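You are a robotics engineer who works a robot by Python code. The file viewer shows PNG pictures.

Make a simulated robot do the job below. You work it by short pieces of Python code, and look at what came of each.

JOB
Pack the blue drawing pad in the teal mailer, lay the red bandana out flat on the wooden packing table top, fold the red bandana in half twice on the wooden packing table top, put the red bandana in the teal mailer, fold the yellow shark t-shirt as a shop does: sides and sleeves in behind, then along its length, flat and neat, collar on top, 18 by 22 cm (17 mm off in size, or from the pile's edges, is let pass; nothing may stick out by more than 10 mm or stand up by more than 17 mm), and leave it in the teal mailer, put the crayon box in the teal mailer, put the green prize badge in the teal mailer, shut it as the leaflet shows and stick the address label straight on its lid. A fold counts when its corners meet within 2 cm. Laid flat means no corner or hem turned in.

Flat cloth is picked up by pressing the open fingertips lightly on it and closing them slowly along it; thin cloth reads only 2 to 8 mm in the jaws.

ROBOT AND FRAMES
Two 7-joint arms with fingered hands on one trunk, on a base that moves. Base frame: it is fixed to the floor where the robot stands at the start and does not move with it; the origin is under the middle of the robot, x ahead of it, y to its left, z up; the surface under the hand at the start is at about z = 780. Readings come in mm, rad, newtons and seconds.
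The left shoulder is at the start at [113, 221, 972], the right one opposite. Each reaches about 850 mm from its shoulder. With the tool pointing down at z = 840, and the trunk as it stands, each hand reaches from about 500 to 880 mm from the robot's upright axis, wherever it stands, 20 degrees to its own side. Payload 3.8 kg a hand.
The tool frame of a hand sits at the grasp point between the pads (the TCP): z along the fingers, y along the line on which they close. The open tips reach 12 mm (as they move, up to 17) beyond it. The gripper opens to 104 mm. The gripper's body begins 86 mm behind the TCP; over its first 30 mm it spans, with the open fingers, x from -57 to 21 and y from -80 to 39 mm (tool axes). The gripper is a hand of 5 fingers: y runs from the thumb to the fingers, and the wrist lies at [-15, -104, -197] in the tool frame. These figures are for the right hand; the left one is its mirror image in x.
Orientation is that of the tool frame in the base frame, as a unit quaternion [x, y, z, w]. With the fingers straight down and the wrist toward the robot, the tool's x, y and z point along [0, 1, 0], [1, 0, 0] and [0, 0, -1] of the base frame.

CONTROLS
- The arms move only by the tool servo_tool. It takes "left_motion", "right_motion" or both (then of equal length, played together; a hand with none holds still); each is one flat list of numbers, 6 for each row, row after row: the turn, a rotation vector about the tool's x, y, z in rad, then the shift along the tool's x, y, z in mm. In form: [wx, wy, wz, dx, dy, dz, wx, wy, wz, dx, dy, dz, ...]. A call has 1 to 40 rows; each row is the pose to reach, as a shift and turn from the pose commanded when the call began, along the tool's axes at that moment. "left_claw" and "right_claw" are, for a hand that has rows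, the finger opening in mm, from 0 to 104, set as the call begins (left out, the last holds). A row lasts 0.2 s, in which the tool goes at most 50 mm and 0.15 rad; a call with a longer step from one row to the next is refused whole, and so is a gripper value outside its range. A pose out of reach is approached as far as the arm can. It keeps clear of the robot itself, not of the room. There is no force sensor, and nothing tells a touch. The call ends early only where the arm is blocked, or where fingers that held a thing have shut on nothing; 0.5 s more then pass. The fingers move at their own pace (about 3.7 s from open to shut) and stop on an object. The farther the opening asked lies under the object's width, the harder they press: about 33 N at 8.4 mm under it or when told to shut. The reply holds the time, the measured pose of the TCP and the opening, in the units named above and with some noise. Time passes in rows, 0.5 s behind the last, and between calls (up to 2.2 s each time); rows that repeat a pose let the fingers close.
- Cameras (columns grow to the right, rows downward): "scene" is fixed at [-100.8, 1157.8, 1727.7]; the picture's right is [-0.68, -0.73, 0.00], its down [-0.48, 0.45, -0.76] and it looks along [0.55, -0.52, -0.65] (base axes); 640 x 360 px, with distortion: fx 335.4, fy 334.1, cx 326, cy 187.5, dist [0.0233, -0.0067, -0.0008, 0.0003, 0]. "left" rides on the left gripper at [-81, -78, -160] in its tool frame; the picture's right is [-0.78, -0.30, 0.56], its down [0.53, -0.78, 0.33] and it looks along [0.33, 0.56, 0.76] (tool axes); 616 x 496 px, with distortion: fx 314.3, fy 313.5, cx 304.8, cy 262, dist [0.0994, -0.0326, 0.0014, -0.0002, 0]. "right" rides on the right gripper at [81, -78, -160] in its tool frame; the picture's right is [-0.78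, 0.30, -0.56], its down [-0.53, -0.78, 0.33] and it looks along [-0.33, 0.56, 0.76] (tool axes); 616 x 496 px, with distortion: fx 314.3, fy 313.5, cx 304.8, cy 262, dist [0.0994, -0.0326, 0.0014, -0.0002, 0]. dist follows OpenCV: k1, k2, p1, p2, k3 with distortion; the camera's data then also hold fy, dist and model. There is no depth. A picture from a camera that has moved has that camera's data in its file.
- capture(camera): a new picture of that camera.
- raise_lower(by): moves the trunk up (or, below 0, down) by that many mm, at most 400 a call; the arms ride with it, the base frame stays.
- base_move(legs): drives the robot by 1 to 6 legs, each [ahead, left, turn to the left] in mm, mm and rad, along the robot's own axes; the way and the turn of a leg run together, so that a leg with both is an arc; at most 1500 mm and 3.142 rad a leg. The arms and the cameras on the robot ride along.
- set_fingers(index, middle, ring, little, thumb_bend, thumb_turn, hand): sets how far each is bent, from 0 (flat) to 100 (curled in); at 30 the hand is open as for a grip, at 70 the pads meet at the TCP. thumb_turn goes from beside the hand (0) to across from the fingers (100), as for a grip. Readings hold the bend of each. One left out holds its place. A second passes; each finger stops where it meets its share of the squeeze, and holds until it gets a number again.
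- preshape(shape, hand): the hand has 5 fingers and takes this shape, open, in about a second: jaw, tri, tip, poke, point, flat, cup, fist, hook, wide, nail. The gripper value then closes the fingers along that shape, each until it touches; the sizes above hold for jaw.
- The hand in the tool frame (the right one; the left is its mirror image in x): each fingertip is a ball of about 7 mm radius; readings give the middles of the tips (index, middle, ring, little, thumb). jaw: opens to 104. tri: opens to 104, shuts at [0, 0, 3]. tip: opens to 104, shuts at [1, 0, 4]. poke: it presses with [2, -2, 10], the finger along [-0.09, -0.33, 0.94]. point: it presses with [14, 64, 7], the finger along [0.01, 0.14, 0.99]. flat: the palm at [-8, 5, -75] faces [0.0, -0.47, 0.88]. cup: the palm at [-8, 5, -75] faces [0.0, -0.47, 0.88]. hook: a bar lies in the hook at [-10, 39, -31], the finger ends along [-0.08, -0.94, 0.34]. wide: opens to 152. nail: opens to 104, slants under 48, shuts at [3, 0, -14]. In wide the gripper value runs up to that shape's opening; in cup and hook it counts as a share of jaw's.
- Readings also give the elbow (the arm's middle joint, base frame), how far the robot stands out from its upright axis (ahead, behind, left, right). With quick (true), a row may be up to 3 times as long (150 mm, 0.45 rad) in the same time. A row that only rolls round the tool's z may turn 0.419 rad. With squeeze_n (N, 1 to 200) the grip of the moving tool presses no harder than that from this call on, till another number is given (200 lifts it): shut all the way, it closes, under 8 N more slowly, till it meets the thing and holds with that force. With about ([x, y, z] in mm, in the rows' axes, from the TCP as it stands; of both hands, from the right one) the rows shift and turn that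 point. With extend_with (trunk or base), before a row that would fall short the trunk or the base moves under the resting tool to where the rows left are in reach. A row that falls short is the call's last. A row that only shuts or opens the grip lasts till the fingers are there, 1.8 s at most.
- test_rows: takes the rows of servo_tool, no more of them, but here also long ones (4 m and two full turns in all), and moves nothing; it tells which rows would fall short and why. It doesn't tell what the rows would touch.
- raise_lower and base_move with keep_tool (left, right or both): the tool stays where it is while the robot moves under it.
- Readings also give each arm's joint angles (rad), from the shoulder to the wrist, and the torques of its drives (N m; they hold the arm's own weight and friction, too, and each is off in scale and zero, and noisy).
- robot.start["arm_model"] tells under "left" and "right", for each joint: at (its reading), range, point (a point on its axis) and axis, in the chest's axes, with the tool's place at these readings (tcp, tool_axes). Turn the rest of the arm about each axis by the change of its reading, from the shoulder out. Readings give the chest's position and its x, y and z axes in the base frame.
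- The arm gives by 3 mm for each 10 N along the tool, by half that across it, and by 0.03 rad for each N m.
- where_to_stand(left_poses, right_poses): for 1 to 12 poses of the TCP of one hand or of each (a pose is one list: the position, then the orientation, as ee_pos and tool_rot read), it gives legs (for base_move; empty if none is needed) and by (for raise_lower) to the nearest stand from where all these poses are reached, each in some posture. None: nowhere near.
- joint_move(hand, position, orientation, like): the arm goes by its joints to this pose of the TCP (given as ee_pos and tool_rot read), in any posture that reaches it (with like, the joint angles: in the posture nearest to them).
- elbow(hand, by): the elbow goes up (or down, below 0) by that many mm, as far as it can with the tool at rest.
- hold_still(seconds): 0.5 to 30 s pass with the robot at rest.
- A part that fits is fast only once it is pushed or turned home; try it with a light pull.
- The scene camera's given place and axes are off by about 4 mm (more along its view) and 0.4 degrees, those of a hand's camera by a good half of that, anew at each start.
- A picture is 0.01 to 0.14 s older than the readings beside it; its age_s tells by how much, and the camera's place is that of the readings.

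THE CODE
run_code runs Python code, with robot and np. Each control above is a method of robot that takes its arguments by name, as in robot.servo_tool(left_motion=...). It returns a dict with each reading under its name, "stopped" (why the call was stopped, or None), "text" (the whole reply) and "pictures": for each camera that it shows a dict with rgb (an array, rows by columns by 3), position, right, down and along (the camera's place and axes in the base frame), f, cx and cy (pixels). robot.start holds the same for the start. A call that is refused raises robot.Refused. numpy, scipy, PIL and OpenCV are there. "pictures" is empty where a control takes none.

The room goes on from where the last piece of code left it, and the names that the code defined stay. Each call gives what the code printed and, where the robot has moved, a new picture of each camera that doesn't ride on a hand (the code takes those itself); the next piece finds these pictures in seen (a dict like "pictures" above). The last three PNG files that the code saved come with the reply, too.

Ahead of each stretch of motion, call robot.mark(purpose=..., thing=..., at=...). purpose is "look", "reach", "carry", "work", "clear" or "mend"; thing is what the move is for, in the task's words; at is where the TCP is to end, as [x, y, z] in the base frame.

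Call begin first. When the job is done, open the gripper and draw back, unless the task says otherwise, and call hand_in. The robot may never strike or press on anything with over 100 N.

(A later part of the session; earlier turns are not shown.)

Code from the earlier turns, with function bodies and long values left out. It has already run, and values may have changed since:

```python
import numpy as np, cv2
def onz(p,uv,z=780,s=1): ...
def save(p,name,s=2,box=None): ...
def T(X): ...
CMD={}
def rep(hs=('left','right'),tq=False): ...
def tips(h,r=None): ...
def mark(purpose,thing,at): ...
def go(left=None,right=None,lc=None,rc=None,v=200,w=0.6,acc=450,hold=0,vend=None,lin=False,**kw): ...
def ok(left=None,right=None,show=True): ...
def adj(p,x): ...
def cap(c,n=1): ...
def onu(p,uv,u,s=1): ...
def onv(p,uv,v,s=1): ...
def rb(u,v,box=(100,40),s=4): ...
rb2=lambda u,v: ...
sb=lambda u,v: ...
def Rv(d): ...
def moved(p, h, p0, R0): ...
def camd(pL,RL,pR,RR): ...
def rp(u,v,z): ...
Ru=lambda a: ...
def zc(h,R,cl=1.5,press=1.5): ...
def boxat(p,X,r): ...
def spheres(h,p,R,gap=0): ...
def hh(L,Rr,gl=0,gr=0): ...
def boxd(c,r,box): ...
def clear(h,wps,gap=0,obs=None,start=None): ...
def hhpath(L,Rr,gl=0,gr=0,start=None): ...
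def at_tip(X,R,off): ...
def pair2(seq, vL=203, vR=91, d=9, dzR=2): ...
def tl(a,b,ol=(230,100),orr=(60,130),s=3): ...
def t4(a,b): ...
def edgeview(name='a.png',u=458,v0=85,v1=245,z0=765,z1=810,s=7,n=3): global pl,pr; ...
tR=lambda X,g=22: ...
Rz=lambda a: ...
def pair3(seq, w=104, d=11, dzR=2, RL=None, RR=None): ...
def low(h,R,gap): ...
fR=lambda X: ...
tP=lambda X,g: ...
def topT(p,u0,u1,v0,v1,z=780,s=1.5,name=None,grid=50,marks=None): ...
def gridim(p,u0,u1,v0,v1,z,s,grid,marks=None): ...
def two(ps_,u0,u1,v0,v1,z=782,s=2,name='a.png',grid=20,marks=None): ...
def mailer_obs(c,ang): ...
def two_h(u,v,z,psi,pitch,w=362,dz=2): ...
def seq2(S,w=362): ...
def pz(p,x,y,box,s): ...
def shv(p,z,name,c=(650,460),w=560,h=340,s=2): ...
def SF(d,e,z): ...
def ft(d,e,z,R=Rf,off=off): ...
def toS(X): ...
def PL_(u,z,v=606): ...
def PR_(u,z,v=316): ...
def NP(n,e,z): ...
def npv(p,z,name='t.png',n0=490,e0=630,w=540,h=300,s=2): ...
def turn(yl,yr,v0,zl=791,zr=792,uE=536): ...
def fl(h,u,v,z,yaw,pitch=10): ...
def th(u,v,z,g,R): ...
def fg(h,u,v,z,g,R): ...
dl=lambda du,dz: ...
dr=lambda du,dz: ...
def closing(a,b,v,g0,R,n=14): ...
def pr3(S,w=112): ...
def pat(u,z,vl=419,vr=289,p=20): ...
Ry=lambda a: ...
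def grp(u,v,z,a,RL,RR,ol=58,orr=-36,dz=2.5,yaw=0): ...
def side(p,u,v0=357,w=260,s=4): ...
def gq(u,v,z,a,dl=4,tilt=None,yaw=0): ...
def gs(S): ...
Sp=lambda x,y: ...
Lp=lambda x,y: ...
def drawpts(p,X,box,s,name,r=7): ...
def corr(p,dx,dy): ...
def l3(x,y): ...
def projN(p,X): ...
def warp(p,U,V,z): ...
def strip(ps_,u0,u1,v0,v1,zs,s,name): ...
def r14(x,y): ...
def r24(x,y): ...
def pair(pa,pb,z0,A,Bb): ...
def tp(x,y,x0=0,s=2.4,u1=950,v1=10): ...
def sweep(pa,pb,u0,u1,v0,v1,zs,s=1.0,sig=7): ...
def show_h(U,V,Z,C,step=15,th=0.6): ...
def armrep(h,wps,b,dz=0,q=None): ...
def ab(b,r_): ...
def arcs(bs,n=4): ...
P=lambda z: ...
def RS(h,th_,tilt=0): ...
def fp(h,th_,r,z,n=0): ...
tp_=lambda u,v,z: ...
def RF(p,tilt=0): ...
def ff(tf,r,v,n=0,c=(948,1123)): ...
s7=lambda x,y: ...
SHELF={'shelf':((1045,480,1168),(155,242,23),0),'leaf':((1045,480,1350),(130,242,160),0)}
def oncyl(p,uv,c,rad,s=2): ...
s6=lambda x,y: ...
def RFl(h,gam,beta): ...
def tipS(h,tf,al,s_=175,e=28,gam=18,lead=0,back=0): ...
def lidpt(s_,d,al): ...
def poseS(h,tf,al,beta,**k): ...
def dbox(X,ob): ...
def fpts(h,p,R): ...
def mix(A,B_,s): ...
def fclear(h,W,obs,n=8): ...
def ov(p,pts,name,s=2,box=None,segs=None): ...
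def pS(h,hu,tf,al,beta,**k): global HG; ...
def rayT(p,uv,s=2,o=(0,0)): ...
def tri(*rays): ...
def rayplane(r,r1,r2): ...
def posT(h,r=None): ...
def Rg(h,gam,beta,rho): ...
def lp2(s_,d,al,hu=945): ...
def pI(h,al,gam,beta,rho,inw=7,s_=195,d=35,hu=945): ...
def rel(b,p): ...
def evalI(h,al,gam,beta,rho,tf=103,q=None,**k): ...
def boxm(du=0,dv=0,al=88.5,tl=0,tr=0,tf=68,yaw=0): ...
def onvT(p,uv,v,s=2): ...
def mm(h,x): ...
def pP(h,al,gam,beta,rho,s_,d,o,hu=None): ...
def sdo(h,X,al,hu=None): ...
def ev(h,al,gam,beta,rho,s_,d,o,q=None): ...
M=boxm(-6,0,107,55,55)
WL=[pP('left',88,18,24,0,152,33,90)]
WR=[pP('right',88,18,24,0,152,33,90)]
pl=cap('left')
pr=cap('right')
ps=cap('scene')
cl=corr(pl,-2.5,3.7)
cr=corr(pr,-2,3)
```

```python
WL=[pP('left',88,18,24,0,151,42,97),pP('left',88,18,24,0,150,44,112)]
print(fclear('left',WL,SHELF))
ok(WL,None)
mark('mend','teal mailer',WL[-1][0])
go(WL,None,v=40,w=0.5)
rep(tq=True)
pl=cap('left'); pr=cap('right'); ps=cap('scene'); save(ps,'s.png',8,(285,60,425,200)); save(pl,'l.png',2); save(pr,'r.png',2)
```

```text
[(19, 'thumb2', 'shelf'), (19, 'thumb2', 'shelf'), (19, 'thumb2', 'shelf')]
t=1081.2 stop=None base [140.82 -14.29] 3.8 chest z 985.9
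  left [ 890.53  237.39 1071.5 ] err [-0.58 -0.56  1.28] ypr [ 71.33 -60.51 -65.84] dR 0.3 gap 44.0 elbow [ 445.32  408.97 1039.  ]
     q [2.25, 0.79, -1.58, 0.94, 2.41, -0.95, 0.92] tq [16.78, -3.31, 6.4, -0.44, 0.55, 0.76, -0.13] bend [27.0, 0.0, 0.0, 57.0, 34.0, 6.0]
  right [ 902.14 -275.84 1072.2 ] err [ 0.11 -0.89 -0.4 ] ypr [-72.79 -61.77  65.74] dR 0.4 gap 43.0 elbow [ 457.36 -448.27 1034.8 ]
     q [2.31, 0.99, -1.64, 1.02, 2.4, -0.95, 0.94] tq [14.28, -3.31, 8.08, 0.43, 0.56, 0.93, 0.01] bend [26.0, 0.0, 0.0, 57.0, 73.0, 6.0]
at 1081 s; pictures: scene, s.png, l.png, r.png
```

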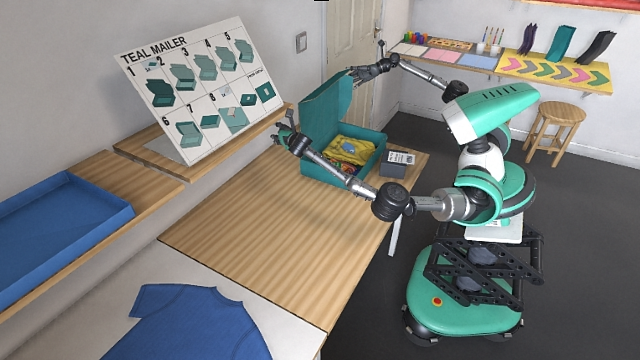

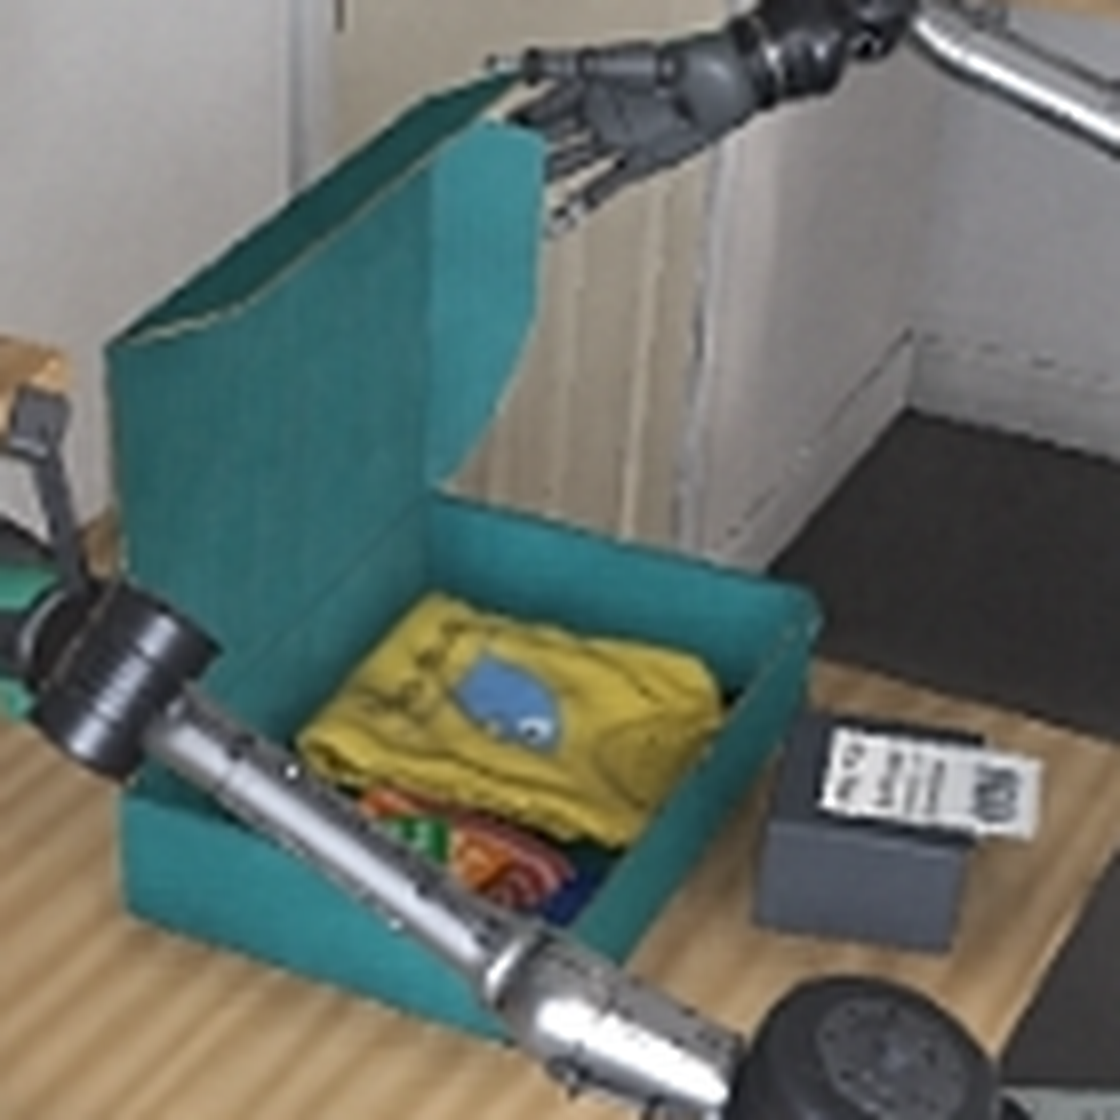

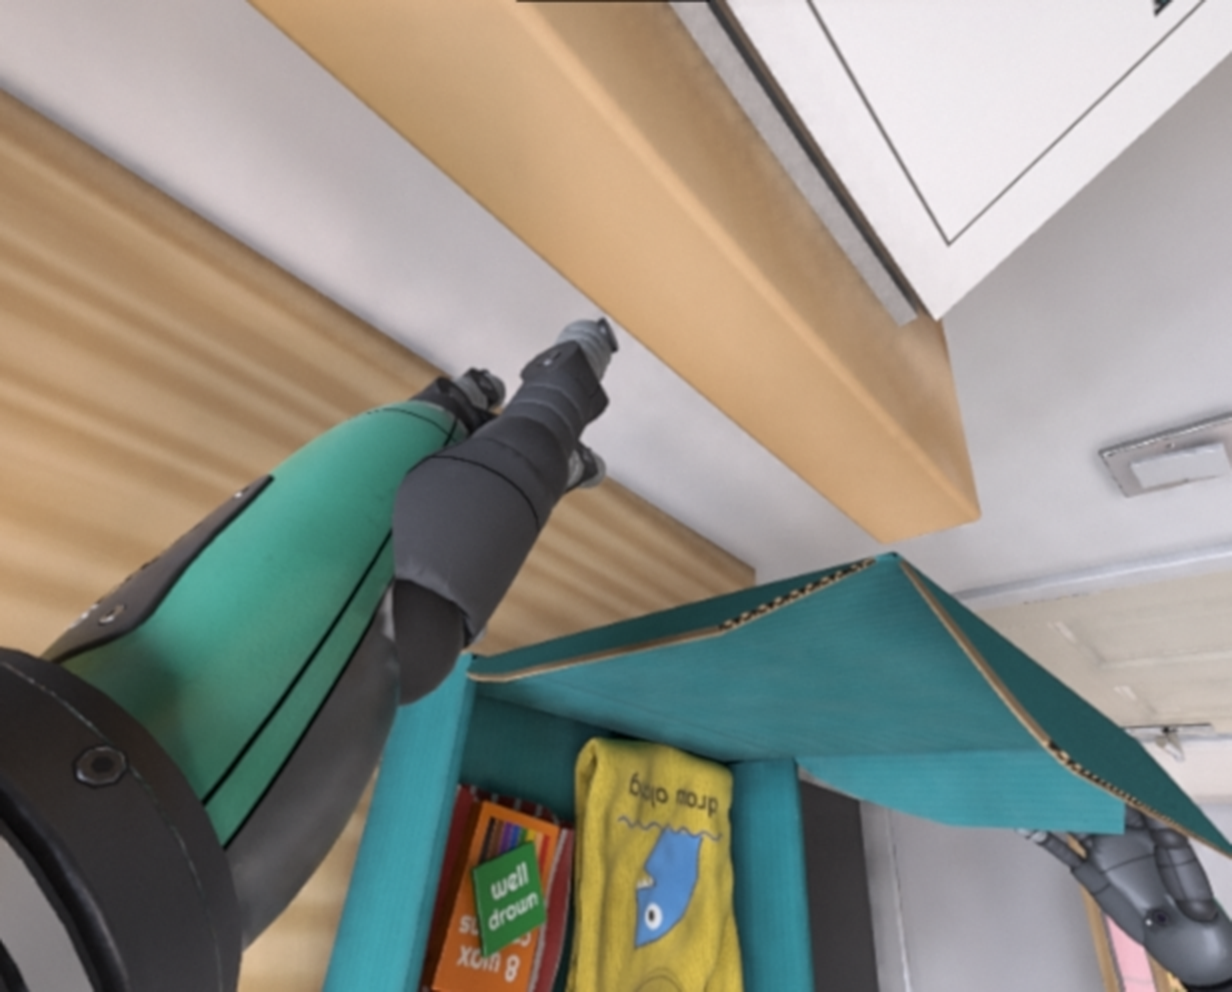

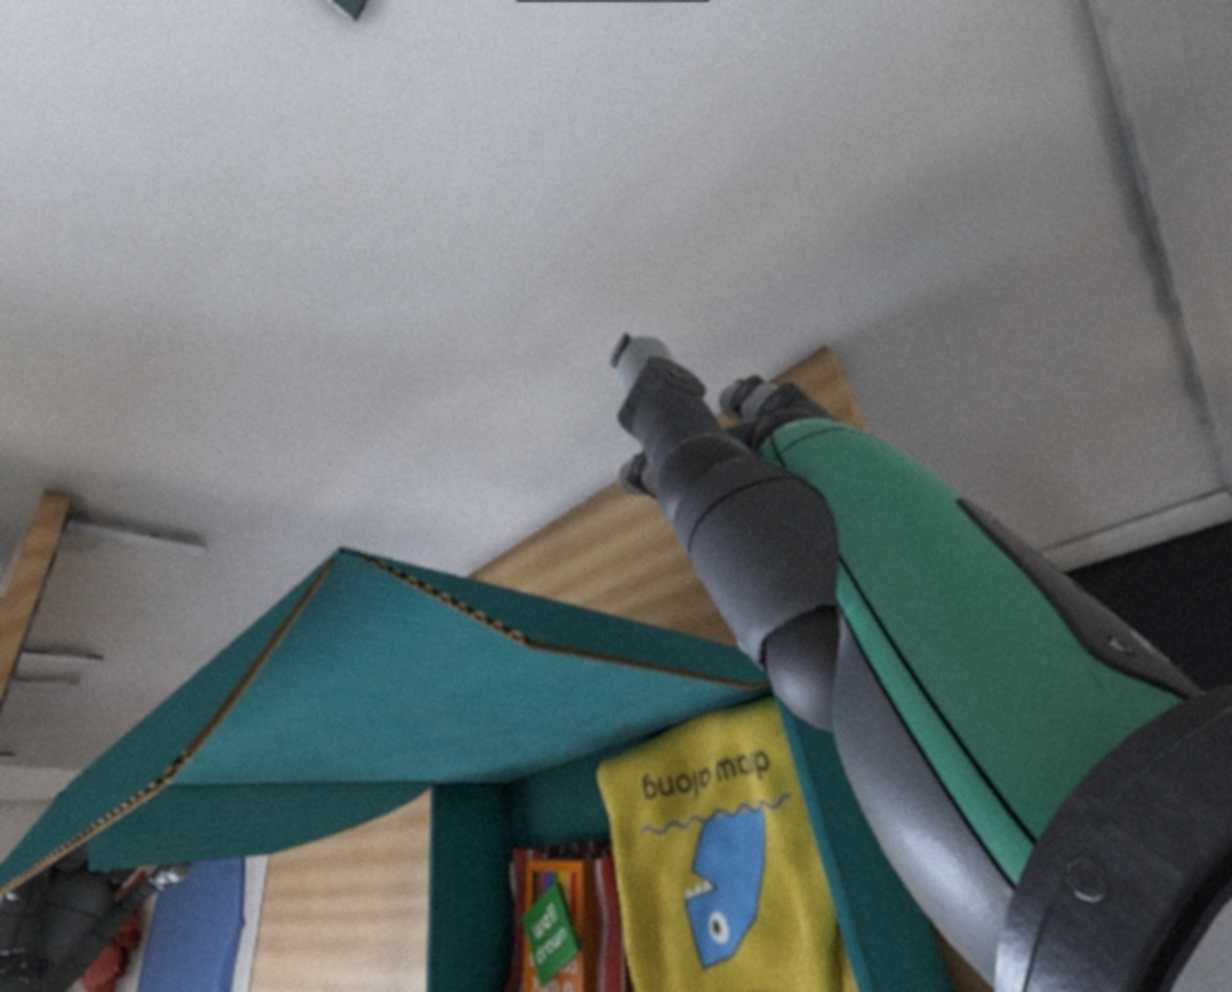

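```python
cl=corr(pl,-2.5,3.7); cr=corr(pr,-2,3)
print('R free top',tri(rayT(cl,(1124,833)),rayT(cr,(527,642))))
print('L free top',tri(rayT(cl,(722,629)),rayT(cr,(89,871))))
print('R hinge',tri(rayT(cl,(796,760)),rayT(cr,(768,686))),T(onz(cl,(796,760),869,2)))
print('L hinge',tri(rayT(cl,(472,658)),rayT(cr,(433,784))),T(onz(cr,(433,784),869,2)))
print('L crease top',rayplane(rayT(cl,(872,561)),rayT(cr,(433,784)),rayT(cr,(180,783))))
print('R crease top',rayplane(rayT(cr,(360,555)),rayT(cl,(796,758)),rayT(cl,(1030,750))))
print('L corner',rayplane(rayT(cl,(892,552)),rayT(cr,(433,784)),rayT(cr,(180,783))))
print('R corner',rayplane(rayT(cr,(341,548)),rayT(cl,(796,758)),rayT(cl,(1030,750))))
print('R rim front',T(onz(cl,(808,990),868,2)),T(onz(cr,(865,990),868,2)),' L rim',T(onz(cr,(428,990),868,2)),T(onz(cl,(420,990),868,2)))
M=boxm(0,5,90,45,45,yaw=1.5)
ov(ps,M,'s.png',8,(285,60,425,200));ov(cl,M,'l.png'); ov(cr,M,'r.png')
```

```text
R free top (array([ 909.12, -258.73, 1087.8 ]), [3.2, 3.2])
L free top (array([ 900.76,  212.12, 1089.62]), [1.5, 1.5])
R hinge (array([ 943.53, -207.81,  861.89]), [12.0, 12.0]) [ 953.59 -200.9   869.  ]
L hinge (array([942.9 , 161.98, 857.8 ]), [1.7, 1.7]) [941.26 144.65 869.  ]
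L crease top [ 946.14  147.86 1110.5 ]
R crease top [ 956.31 -199.01 1112.35]
L corner [ 946.7   149.91 1119.02]
R corner [ 956.62 -200.13 1119.86]
R rim front [ 781.6  -202.54  868.  ] [ 789.27 -222.08  868.  ]  L rim [793.44 144.88 868.  ] [776.83 153.91 868.  ]
at 1081 s; pictures: s.png, l.png, r.png
```

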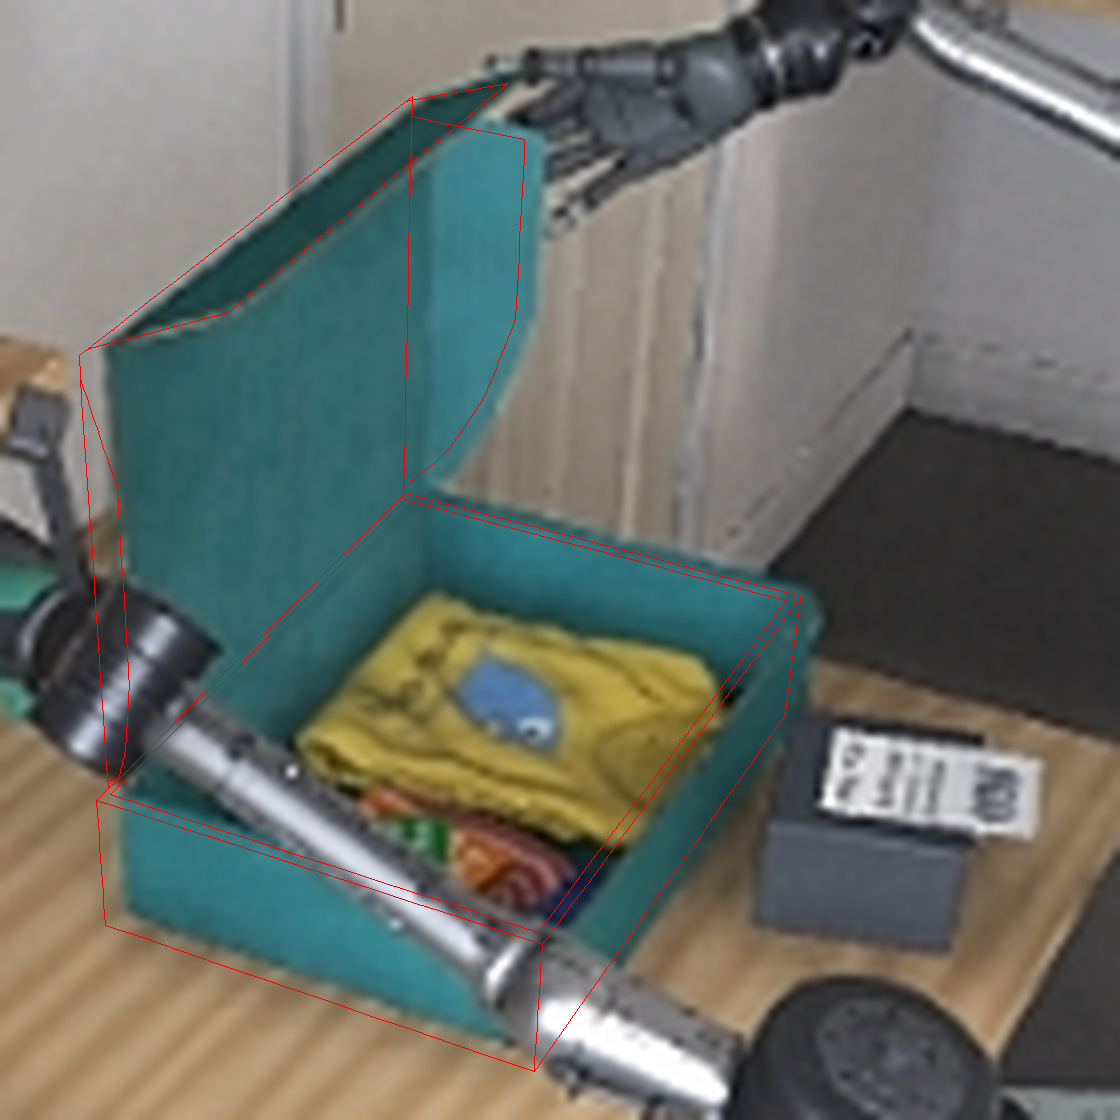

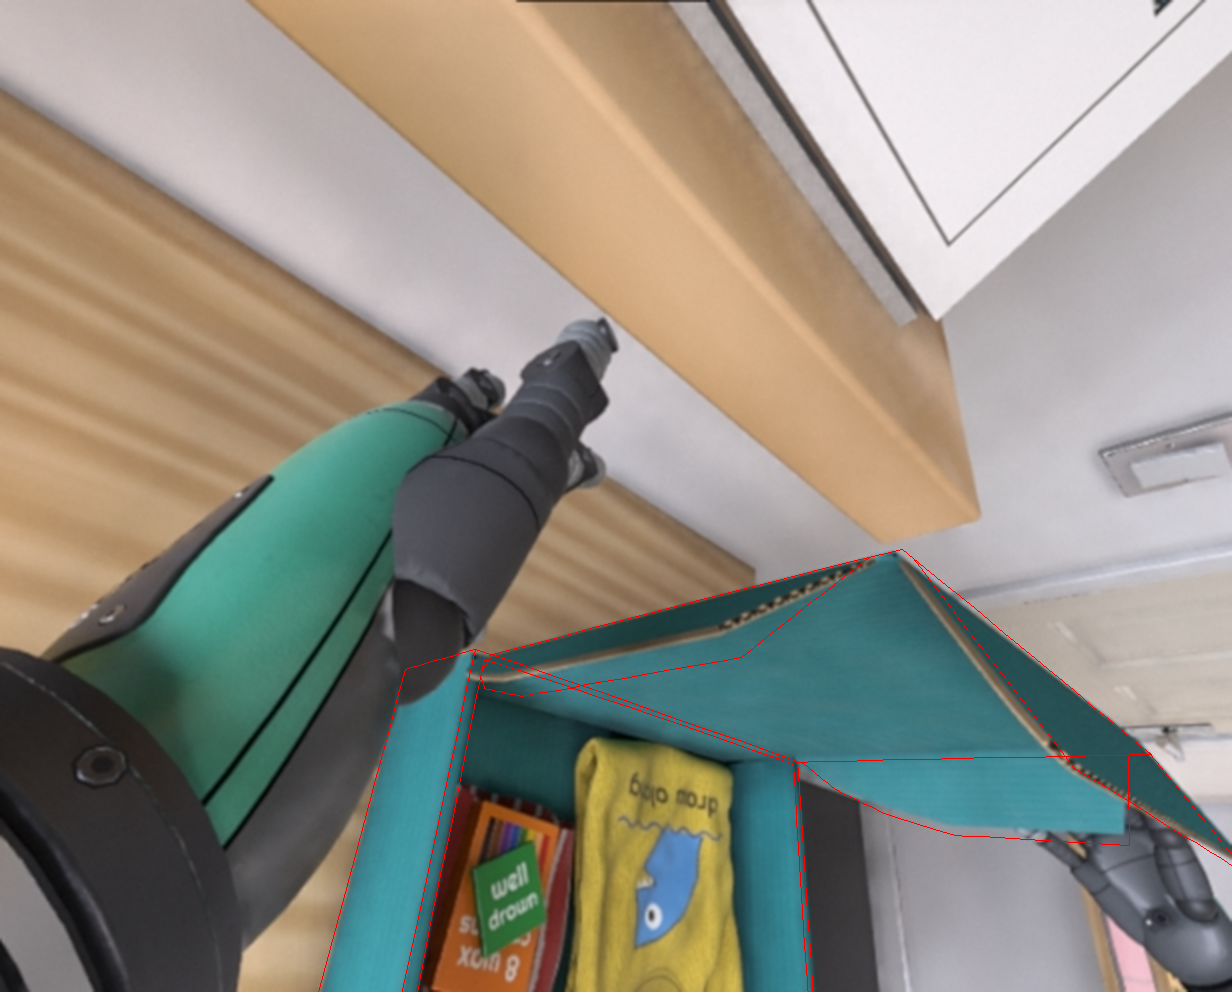

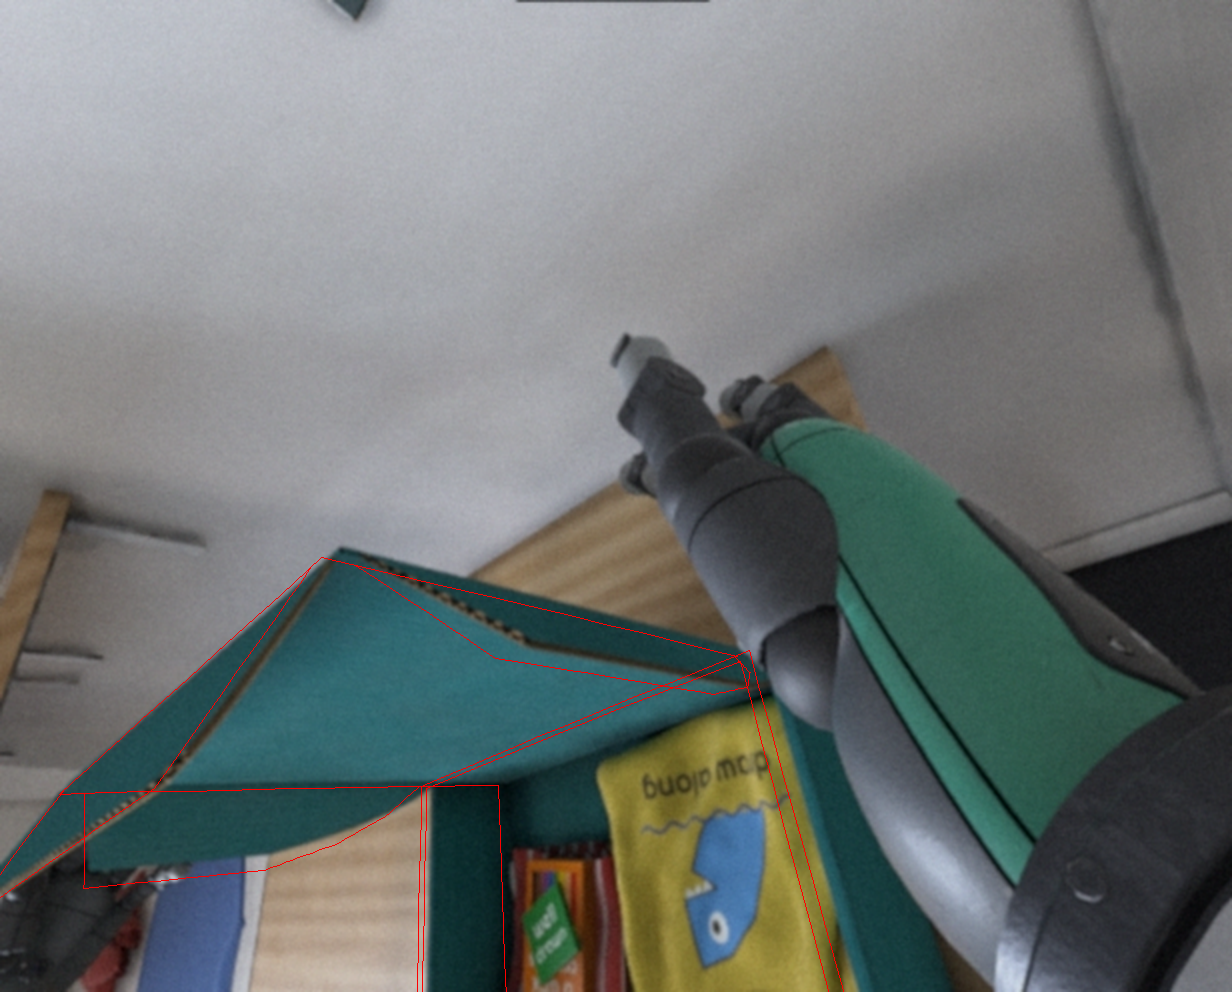

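```python
HK={h:mm(h,[6.8,65.5,0.5]) for h in CMD}; PS={h:mm(h,[-49.2,25.7,-11.9]) for h in CMD}
CVn={'right':-203,'left':153}
HUh={'right':953,'left':943}
def pQ(h,al,gam,beta,s_,d,o,k=0,rho=0): return pP(h,al,gam,beta,rho,s_,d,o,hu=HUh[h]*(1-k)+948*k)
SQ=[(90,18,22,152,27,80,0),(90,17,21,152,22,56,0),(90,17,21,152,23,41,0),(90,19,22,152,36,26,0),(89,22,24,152,42,10,0.2),(88,24,26,152,42,-6,0.4)]
WL=[pQ('left',*a) for a in SQ]; WR=[pQ('right',*a) for a in SQ]
print(fclear('left',WL,SHELF))
for h,W in (('left',WL),('right',WR)):
    for a,(p,R) in zip(SQ,W): print(h,np.round(p),[sdo(h,p+R@x,a[0],HUh[h]) for x in (PS[h],HK[h],mm(h,[-11,106,-20]),mm(h,[-33,98,-24]),mm(h,[41,56,-47]))],np.round(fpts(h,p,R)['cam'][0]))
ok(WL,WR)
```

```text
[(13, 'cam', 'shelf'), (14, 'cam', 'shelf'), (15, 'cam', 'shelf')]
left [ 912.  210. 1074.] [[152, 27, 80], [189, -32, 70], [163, -59, 100], [146, -43, 105], [232, -28, 110]] [ 844.  340. 1204.]
left [ 916.  187. 1074.] [[152, 22, 56], [190, -36, 47], [164, -64, 78], [147, -48, 82], [233, -31, 87]] [ 844.  316. 1202.]
left [ 915.  172. 1074.] [[152, 23, 41], [190, -35, 32], [164, -63, 63], [147, -47, 67], [233, -30, 72]] [ 843.  301. 1202.]
left [ 902.  156. 1074.] [[152, 36, 26], [189, -22, 15], [163, -51, 45], [146, -35, 50], [232, -19, 55]] [ 836.  287. 1204.]
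left [ 895.  140. 1073.] [[152, 41, 10], [186, -18, -5], [158, -47, 24], [142, -31, 30], [229, -19, 35]] [ 841.  272. 1206.]
left [ 894.  123. 1072.] [[152, 40, -6], [182, -20, -23], [154, -49, 5], [139, -32, 12], [227, -25, 16]] [ 849.  256. 1209.]
right [ 922. -260. 1074.] [[152, 27, 80], [189, -32, 70], [163, -59, 100], [146, -43, 105], [232, -28, 110]] [ 854. -390. 1204.]
right [ 926. -237. 1074.] [[152, 22, 56], [190, -36, 47], [164, -64, 78], [147, -48, 82], [233, -31, 87]] [ 854. -366. 1202.]
right [ 925. -222. 1074.] [[152, 23, 41], [190, -35, 32], [164, -63, 63], [147, -47, 67], [233, -30, 72]] [ 853. -351. 1202.]
right [ 912. -206. 1074.] [[152, 36, 26], [189, -22, 15], [163, -51, 45], [146, -35, 50], [232, -19, 55]] [ 846. -337. 1204.]
right [ 903. -190. 1073.] [[152, 43, 10], [186, -16, -5], [158, -45, 24], [142, -29, 30], [230, -17, 35]] [ 849. -322. 1206.]
right [ 900. -173. 1072.] [[152, 44, -6], [182, -16, -23], [154, -45, 5], [139, -28, 12], [227, -21, 16]] [ 855. -306. 1209.]
at 1081 s; pictures: scene
```

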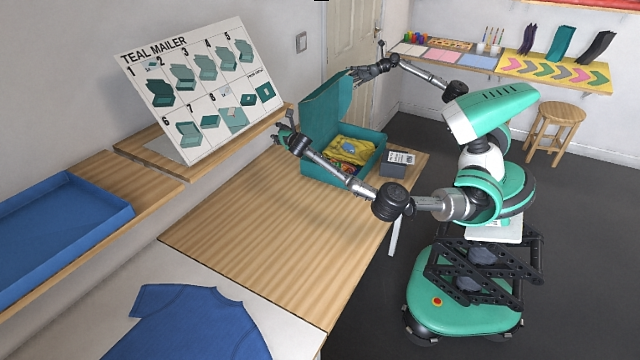

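```python
mark('work','teal mailer',WR[-1][0])
go(WL,WR,v=45,w=0.4)
rep(tq=True)
for h in ('left','right'): print([sdo(h,x,88,948) for x in tips(h)])
pl=cap('left'); pr=cap('right'); ps=cap('scene'); save(ps,'s.png',8,(285,60,425,200)); save(pl,'l.png',2); save(pr,'r.png',2)
```

```text
t=1084.9 stop=None base [140.76 -14.17] 3.8 chest z 985.7
  left [ 893.63  126.07 1073.5 ] err [-0.77  2.63  1.51] ypr [ 64.97 -59.82 -63.76] dR 0.6 gap 43.5 elbow [ 473.69  369.58 1050.9 ]
     q [2.26, 0.62, -1.6, 0.96, 2.4, -0.9, 1.02] tq [17.12, -5.78, 7.0, 1.61, 1.23, 0.64, -0.04] bend [26.0, 0.0, 0.0, 57.0, 34.0, 6.0]
  right [ 899.91 -175.61 1071.8 ] err [-0.5  -2.17 -0.19] ypr [-65.65 -60.33  63.75] dR 0.5 gap 42.7 elbow [ 480.37 -422.24 1046.9 ]
     q [2.32, 0.86, -1.66, 1.09, 2.38, -0.9, 1.04] tq [15.3, -5.21, 8.33, 1.16, 0.96, 1.21, 0.04] bend [25.0, 0.0, 0.0, 58.0, 73.0, 6.0]
[[185, -14, -21], [156, -42, 7], [142, -26, 15], [154, 46, -3], [229, -20, 19]]
[[183, -21, -21], [154, -49, 8], [139, -32, 15], [155, 39, -2], [225, -26, 19]]
at 1085 s; pictures: scene, s.png, l.png, r.png
```

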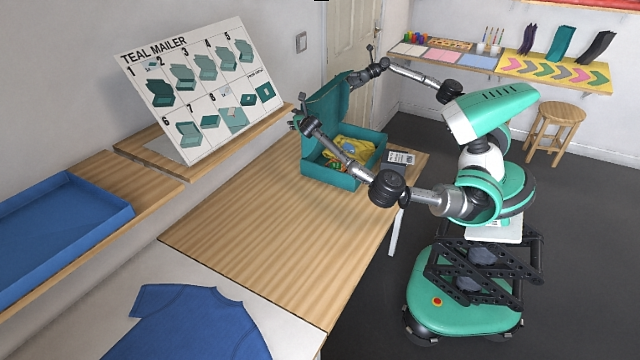

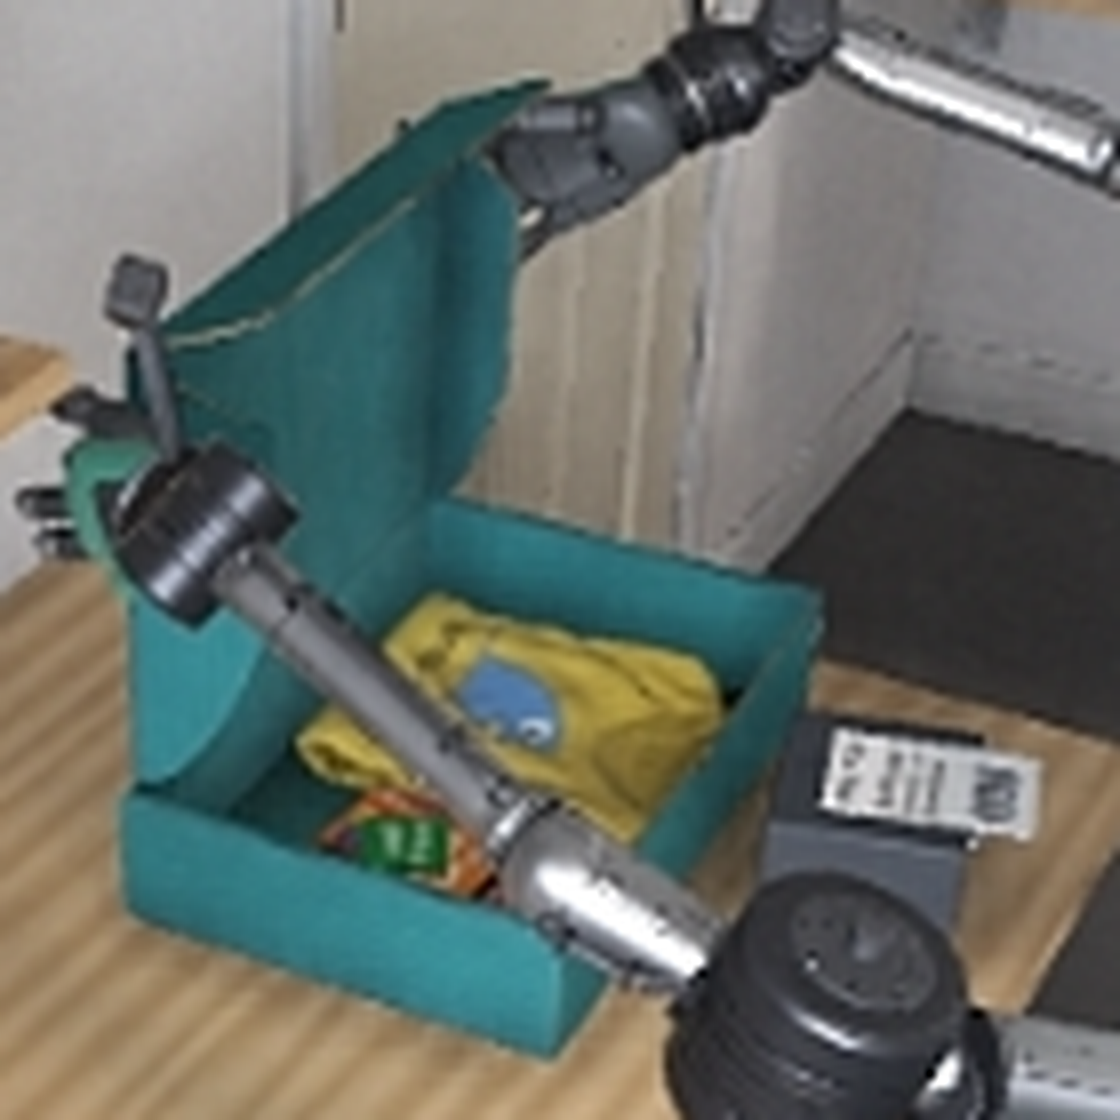

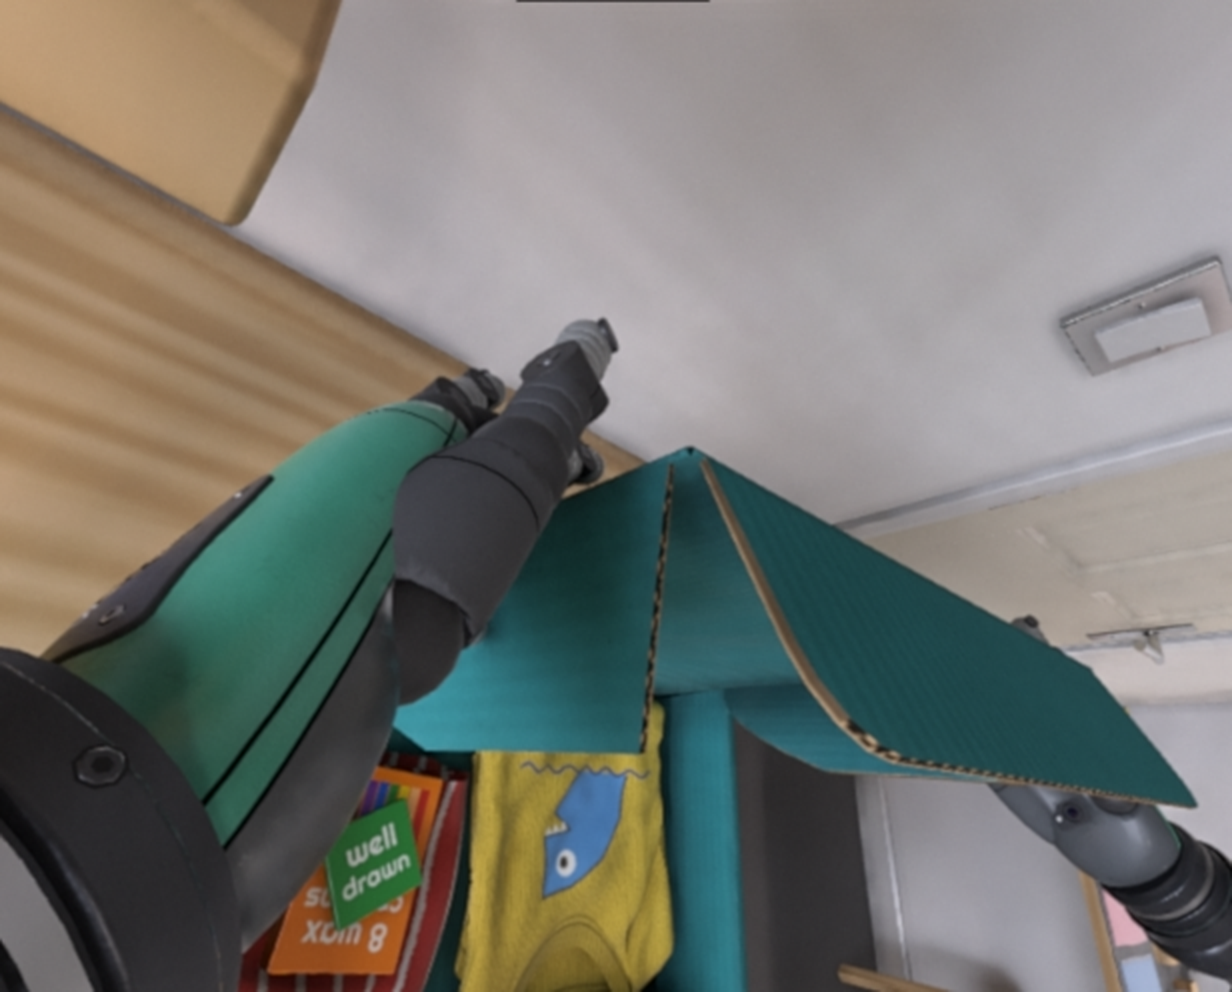

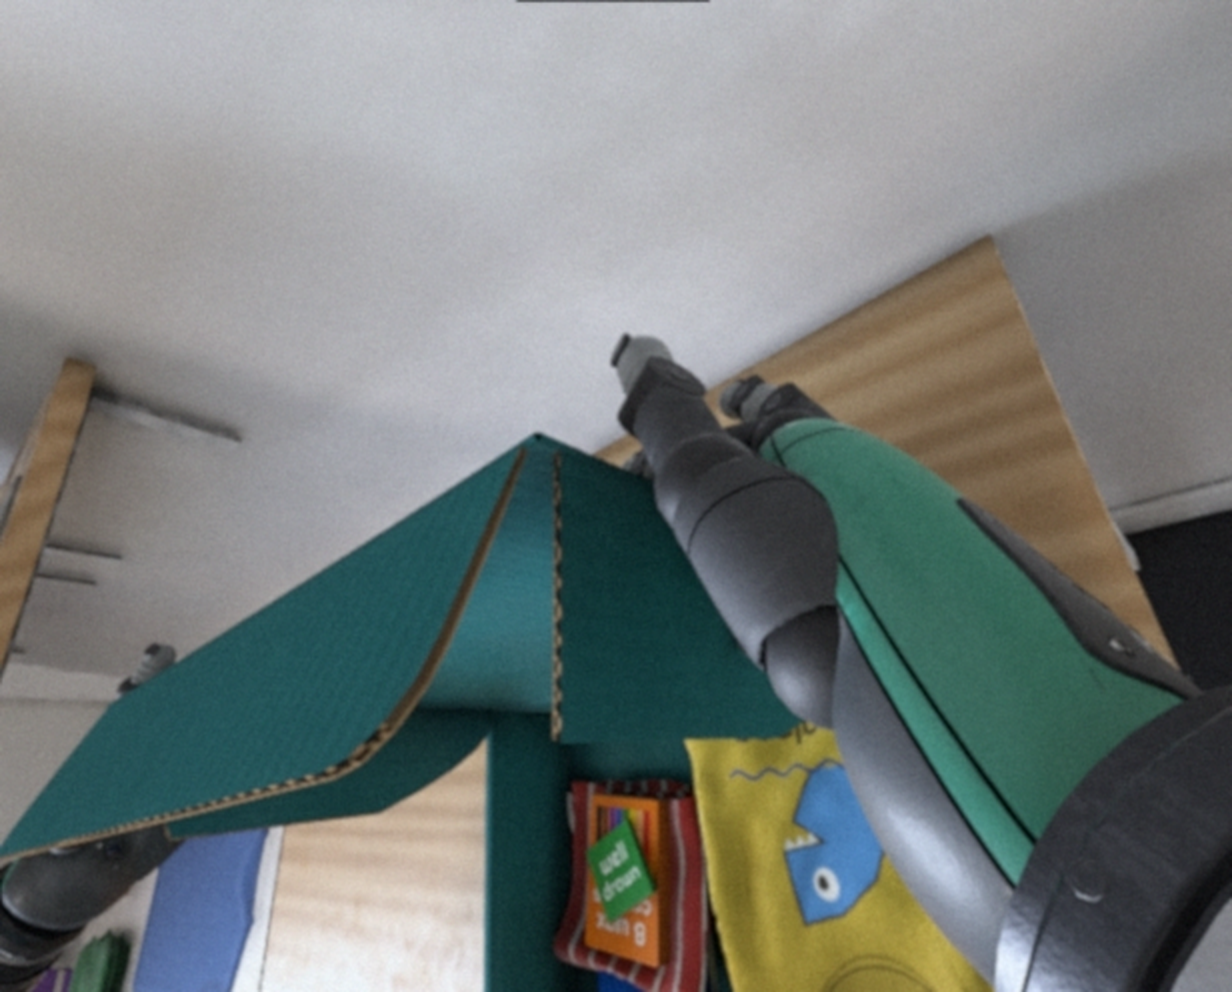

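```python
cl=corr(pl,-2.5,3.7); cr=corr(pr,-2,3)
print('L free top',tri(rayT(cl,(642,752)),rayT(cr,(166,832))))
print('L corner',tri(rayT(cl,(690,450)),rayT(cr,(112,706))))
print('R corner',tri(rayT(cl,(1088,667)),rayT(cr,(538,435))))
print('R free top',rayplane(rayT(cr,(556,742)),rayT(cl,(828,771)),rayT(cl,(990,783))))
SQ=[(80,24,26,152,44,-4,0.5),(70,24,27,155,46,-3,0.6),(60,24,28,160,46,-3,0.7),(50,24,29,166,45,-3,0.7),(40,24,30,172,43,-3,0.7),(30,24,31,180,38,-2,0.7)]
WL=[pQ('left',*a) for a in SQ]; WR=[pQ('right',*a) for a in SQ]
for h,W in (('left',WL),('right',WR)):
    for a,(p,R) in zip(SQ,W): print(h,np.round(p),[sdo(h,p+R@x,a[0],HUh[h]*(1-a[-1])+948*a[-1]) for x in (PS[h],HK[h],mm(h,[-11,106,-20]),mm(h,[-33,98,-24]),mm(h,[41,56,-47]))],np.round((p+R@mm(h,[-33,98,-24]))[2]))
ok(WL,WR)
```

```text
L free top (array([ 863.39,  132.5 , 1088.75]), [2.8, 2.8])
L corner (array([ 931.94,  151.63, 1121.11]), [1.4, 1.4])
R corner (array([ 944.32, -201.65, 1118.97]), [2.4, 2.4])
R free top [ 877.82 -130.47 1049.25]
left [ 872.  125. 1064.] [[152, 44, -4], [174, -20, -21], [142, -44, 7], [129, -25, 14], [217, -31, 18]] 1001.0
left [ 847.  126. 1051.] [[155, 46, -3], [164, -21, -20], [128, -39, 8], [119, -18, 15], [205, -40, 18]] 988.0
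left [ 825.  126. 1037.] [[160, 46, -3], [156, -21, -21], [118, -32, 8], [113, -10, 15], [193, -48, 18]] 973.0
left [ 804.  125. 1019.] [[166, 45, -3], [149, -20, -21], [110, -24, 8], [110, -1, 15], [180, -53, 17]] 955.0
left [787. 125. 999.] [[172, 43, -3], [143, -18, -21], [104, -14, 8], [108, 8, 15], [168, -56, 17]] 933.0
left [772. 126. 978.] [[180, 38, -2], [140, -16, -20], [103, -5, 9], [111, 16, 16], [157, -59, 17]] 911.0
right [ 877. -175. 1064.] [[152, 44, -4], [174, -20, -21], [142, -44, 7], [129, -25, 14], [217, -31, 18]] 1001.0
right [ 851. -176. 1051.] [[155, 46, -3], [164, -21, -20], [128, -39, 8], [119, -18, 15], [205, -40, 18]] 988.0
right [ 828. -176. 1037.] [[160, 46, -3], [156, -21, -21], [118, -32, 8], [113, -10, 15], [193, -48, 18]] 973.0
right [ 807. -175. 1019.] [[166, 45, -3], [149, -20, -21], [110, -24, 8], [110, -1, 15], [180, -53, 17]] 955.0
right [ 790. -175.  999.] [[172, 43, -3], [143, -18, -21], [104, -14, 8], [108, 8, 15], [168, -56, 17]] 933.0
right [ 775. -176.  978.] [[180, 38, -2], [140, -16, -20], [103, -5, 9], [111, 16, 16], [157, -59, 17]] 911.0
at 1085 s; pictures: scene
```

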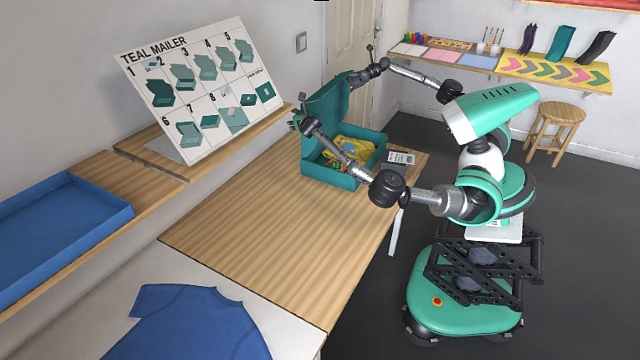

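```python
mark('work','teal mailer',WR[1][0])
go(WL[:2],WR[:2],v=45,w=0.4)
rep(tq=True)
for h in ('left','right'): print([sdo(h,x,70,948) for x in tips(h)])
pl=cap('left'); pr=cap('right'); ps=cap('scene'); save(ps,'s.png',8,(285,60,425,200)); save(pl,'l.png',2); save(pr,'r.png',2)
```

```text
t=1086.8 stop=None base [140.82 -14.29] 3.7 chest z 983.8
  left [ 846.52  125.79 1053.3 ] err [-0.75 -0.29  1.96] ypr [ 65.39 -60.66 -62.84] dR 0.4 gap 43.1 elbow [ 436.59  413.85 1047.1 ]
     q [2.32, 0.82, -1.68, 1.3, 2.37, -0.79, 1.12] tq [15.19, -4.55, 7.47, -0.47, 0.58, 0.6, -0.11] bend [25.0, 0.0, 0.0, 54.0, 34.0, 6.0]
  right [ 851.21 -178.23 1051.7 ] err [-0.06 -2.15  0.36] ypr [-66.31 -61.    63.11] dR 0.3 gap 41.9 elbow [ 441.44 -461.98 1032.  ]
     q [2.35, 1.06, -1.68, 1.41, 2.3, -0.83, 1.16] tq [11.99, -4.5, 8.07, 1.24, 0.56, 0.82, 0.01] bend [24.0, 0.0, 0.0, 60.0, 73.0, 6.0]
[[168, -20, -21], [131, -36, 6], [123, -17, 15], [155, 46, 0], [208, -39, 18]]
[[164, -26, -16], [128, -40, 10], [120, -20, 17], [157, 49, -2], [203, -42, 21]]
at 1087 s; pictures: scene, s.png, l.png, r.png
```

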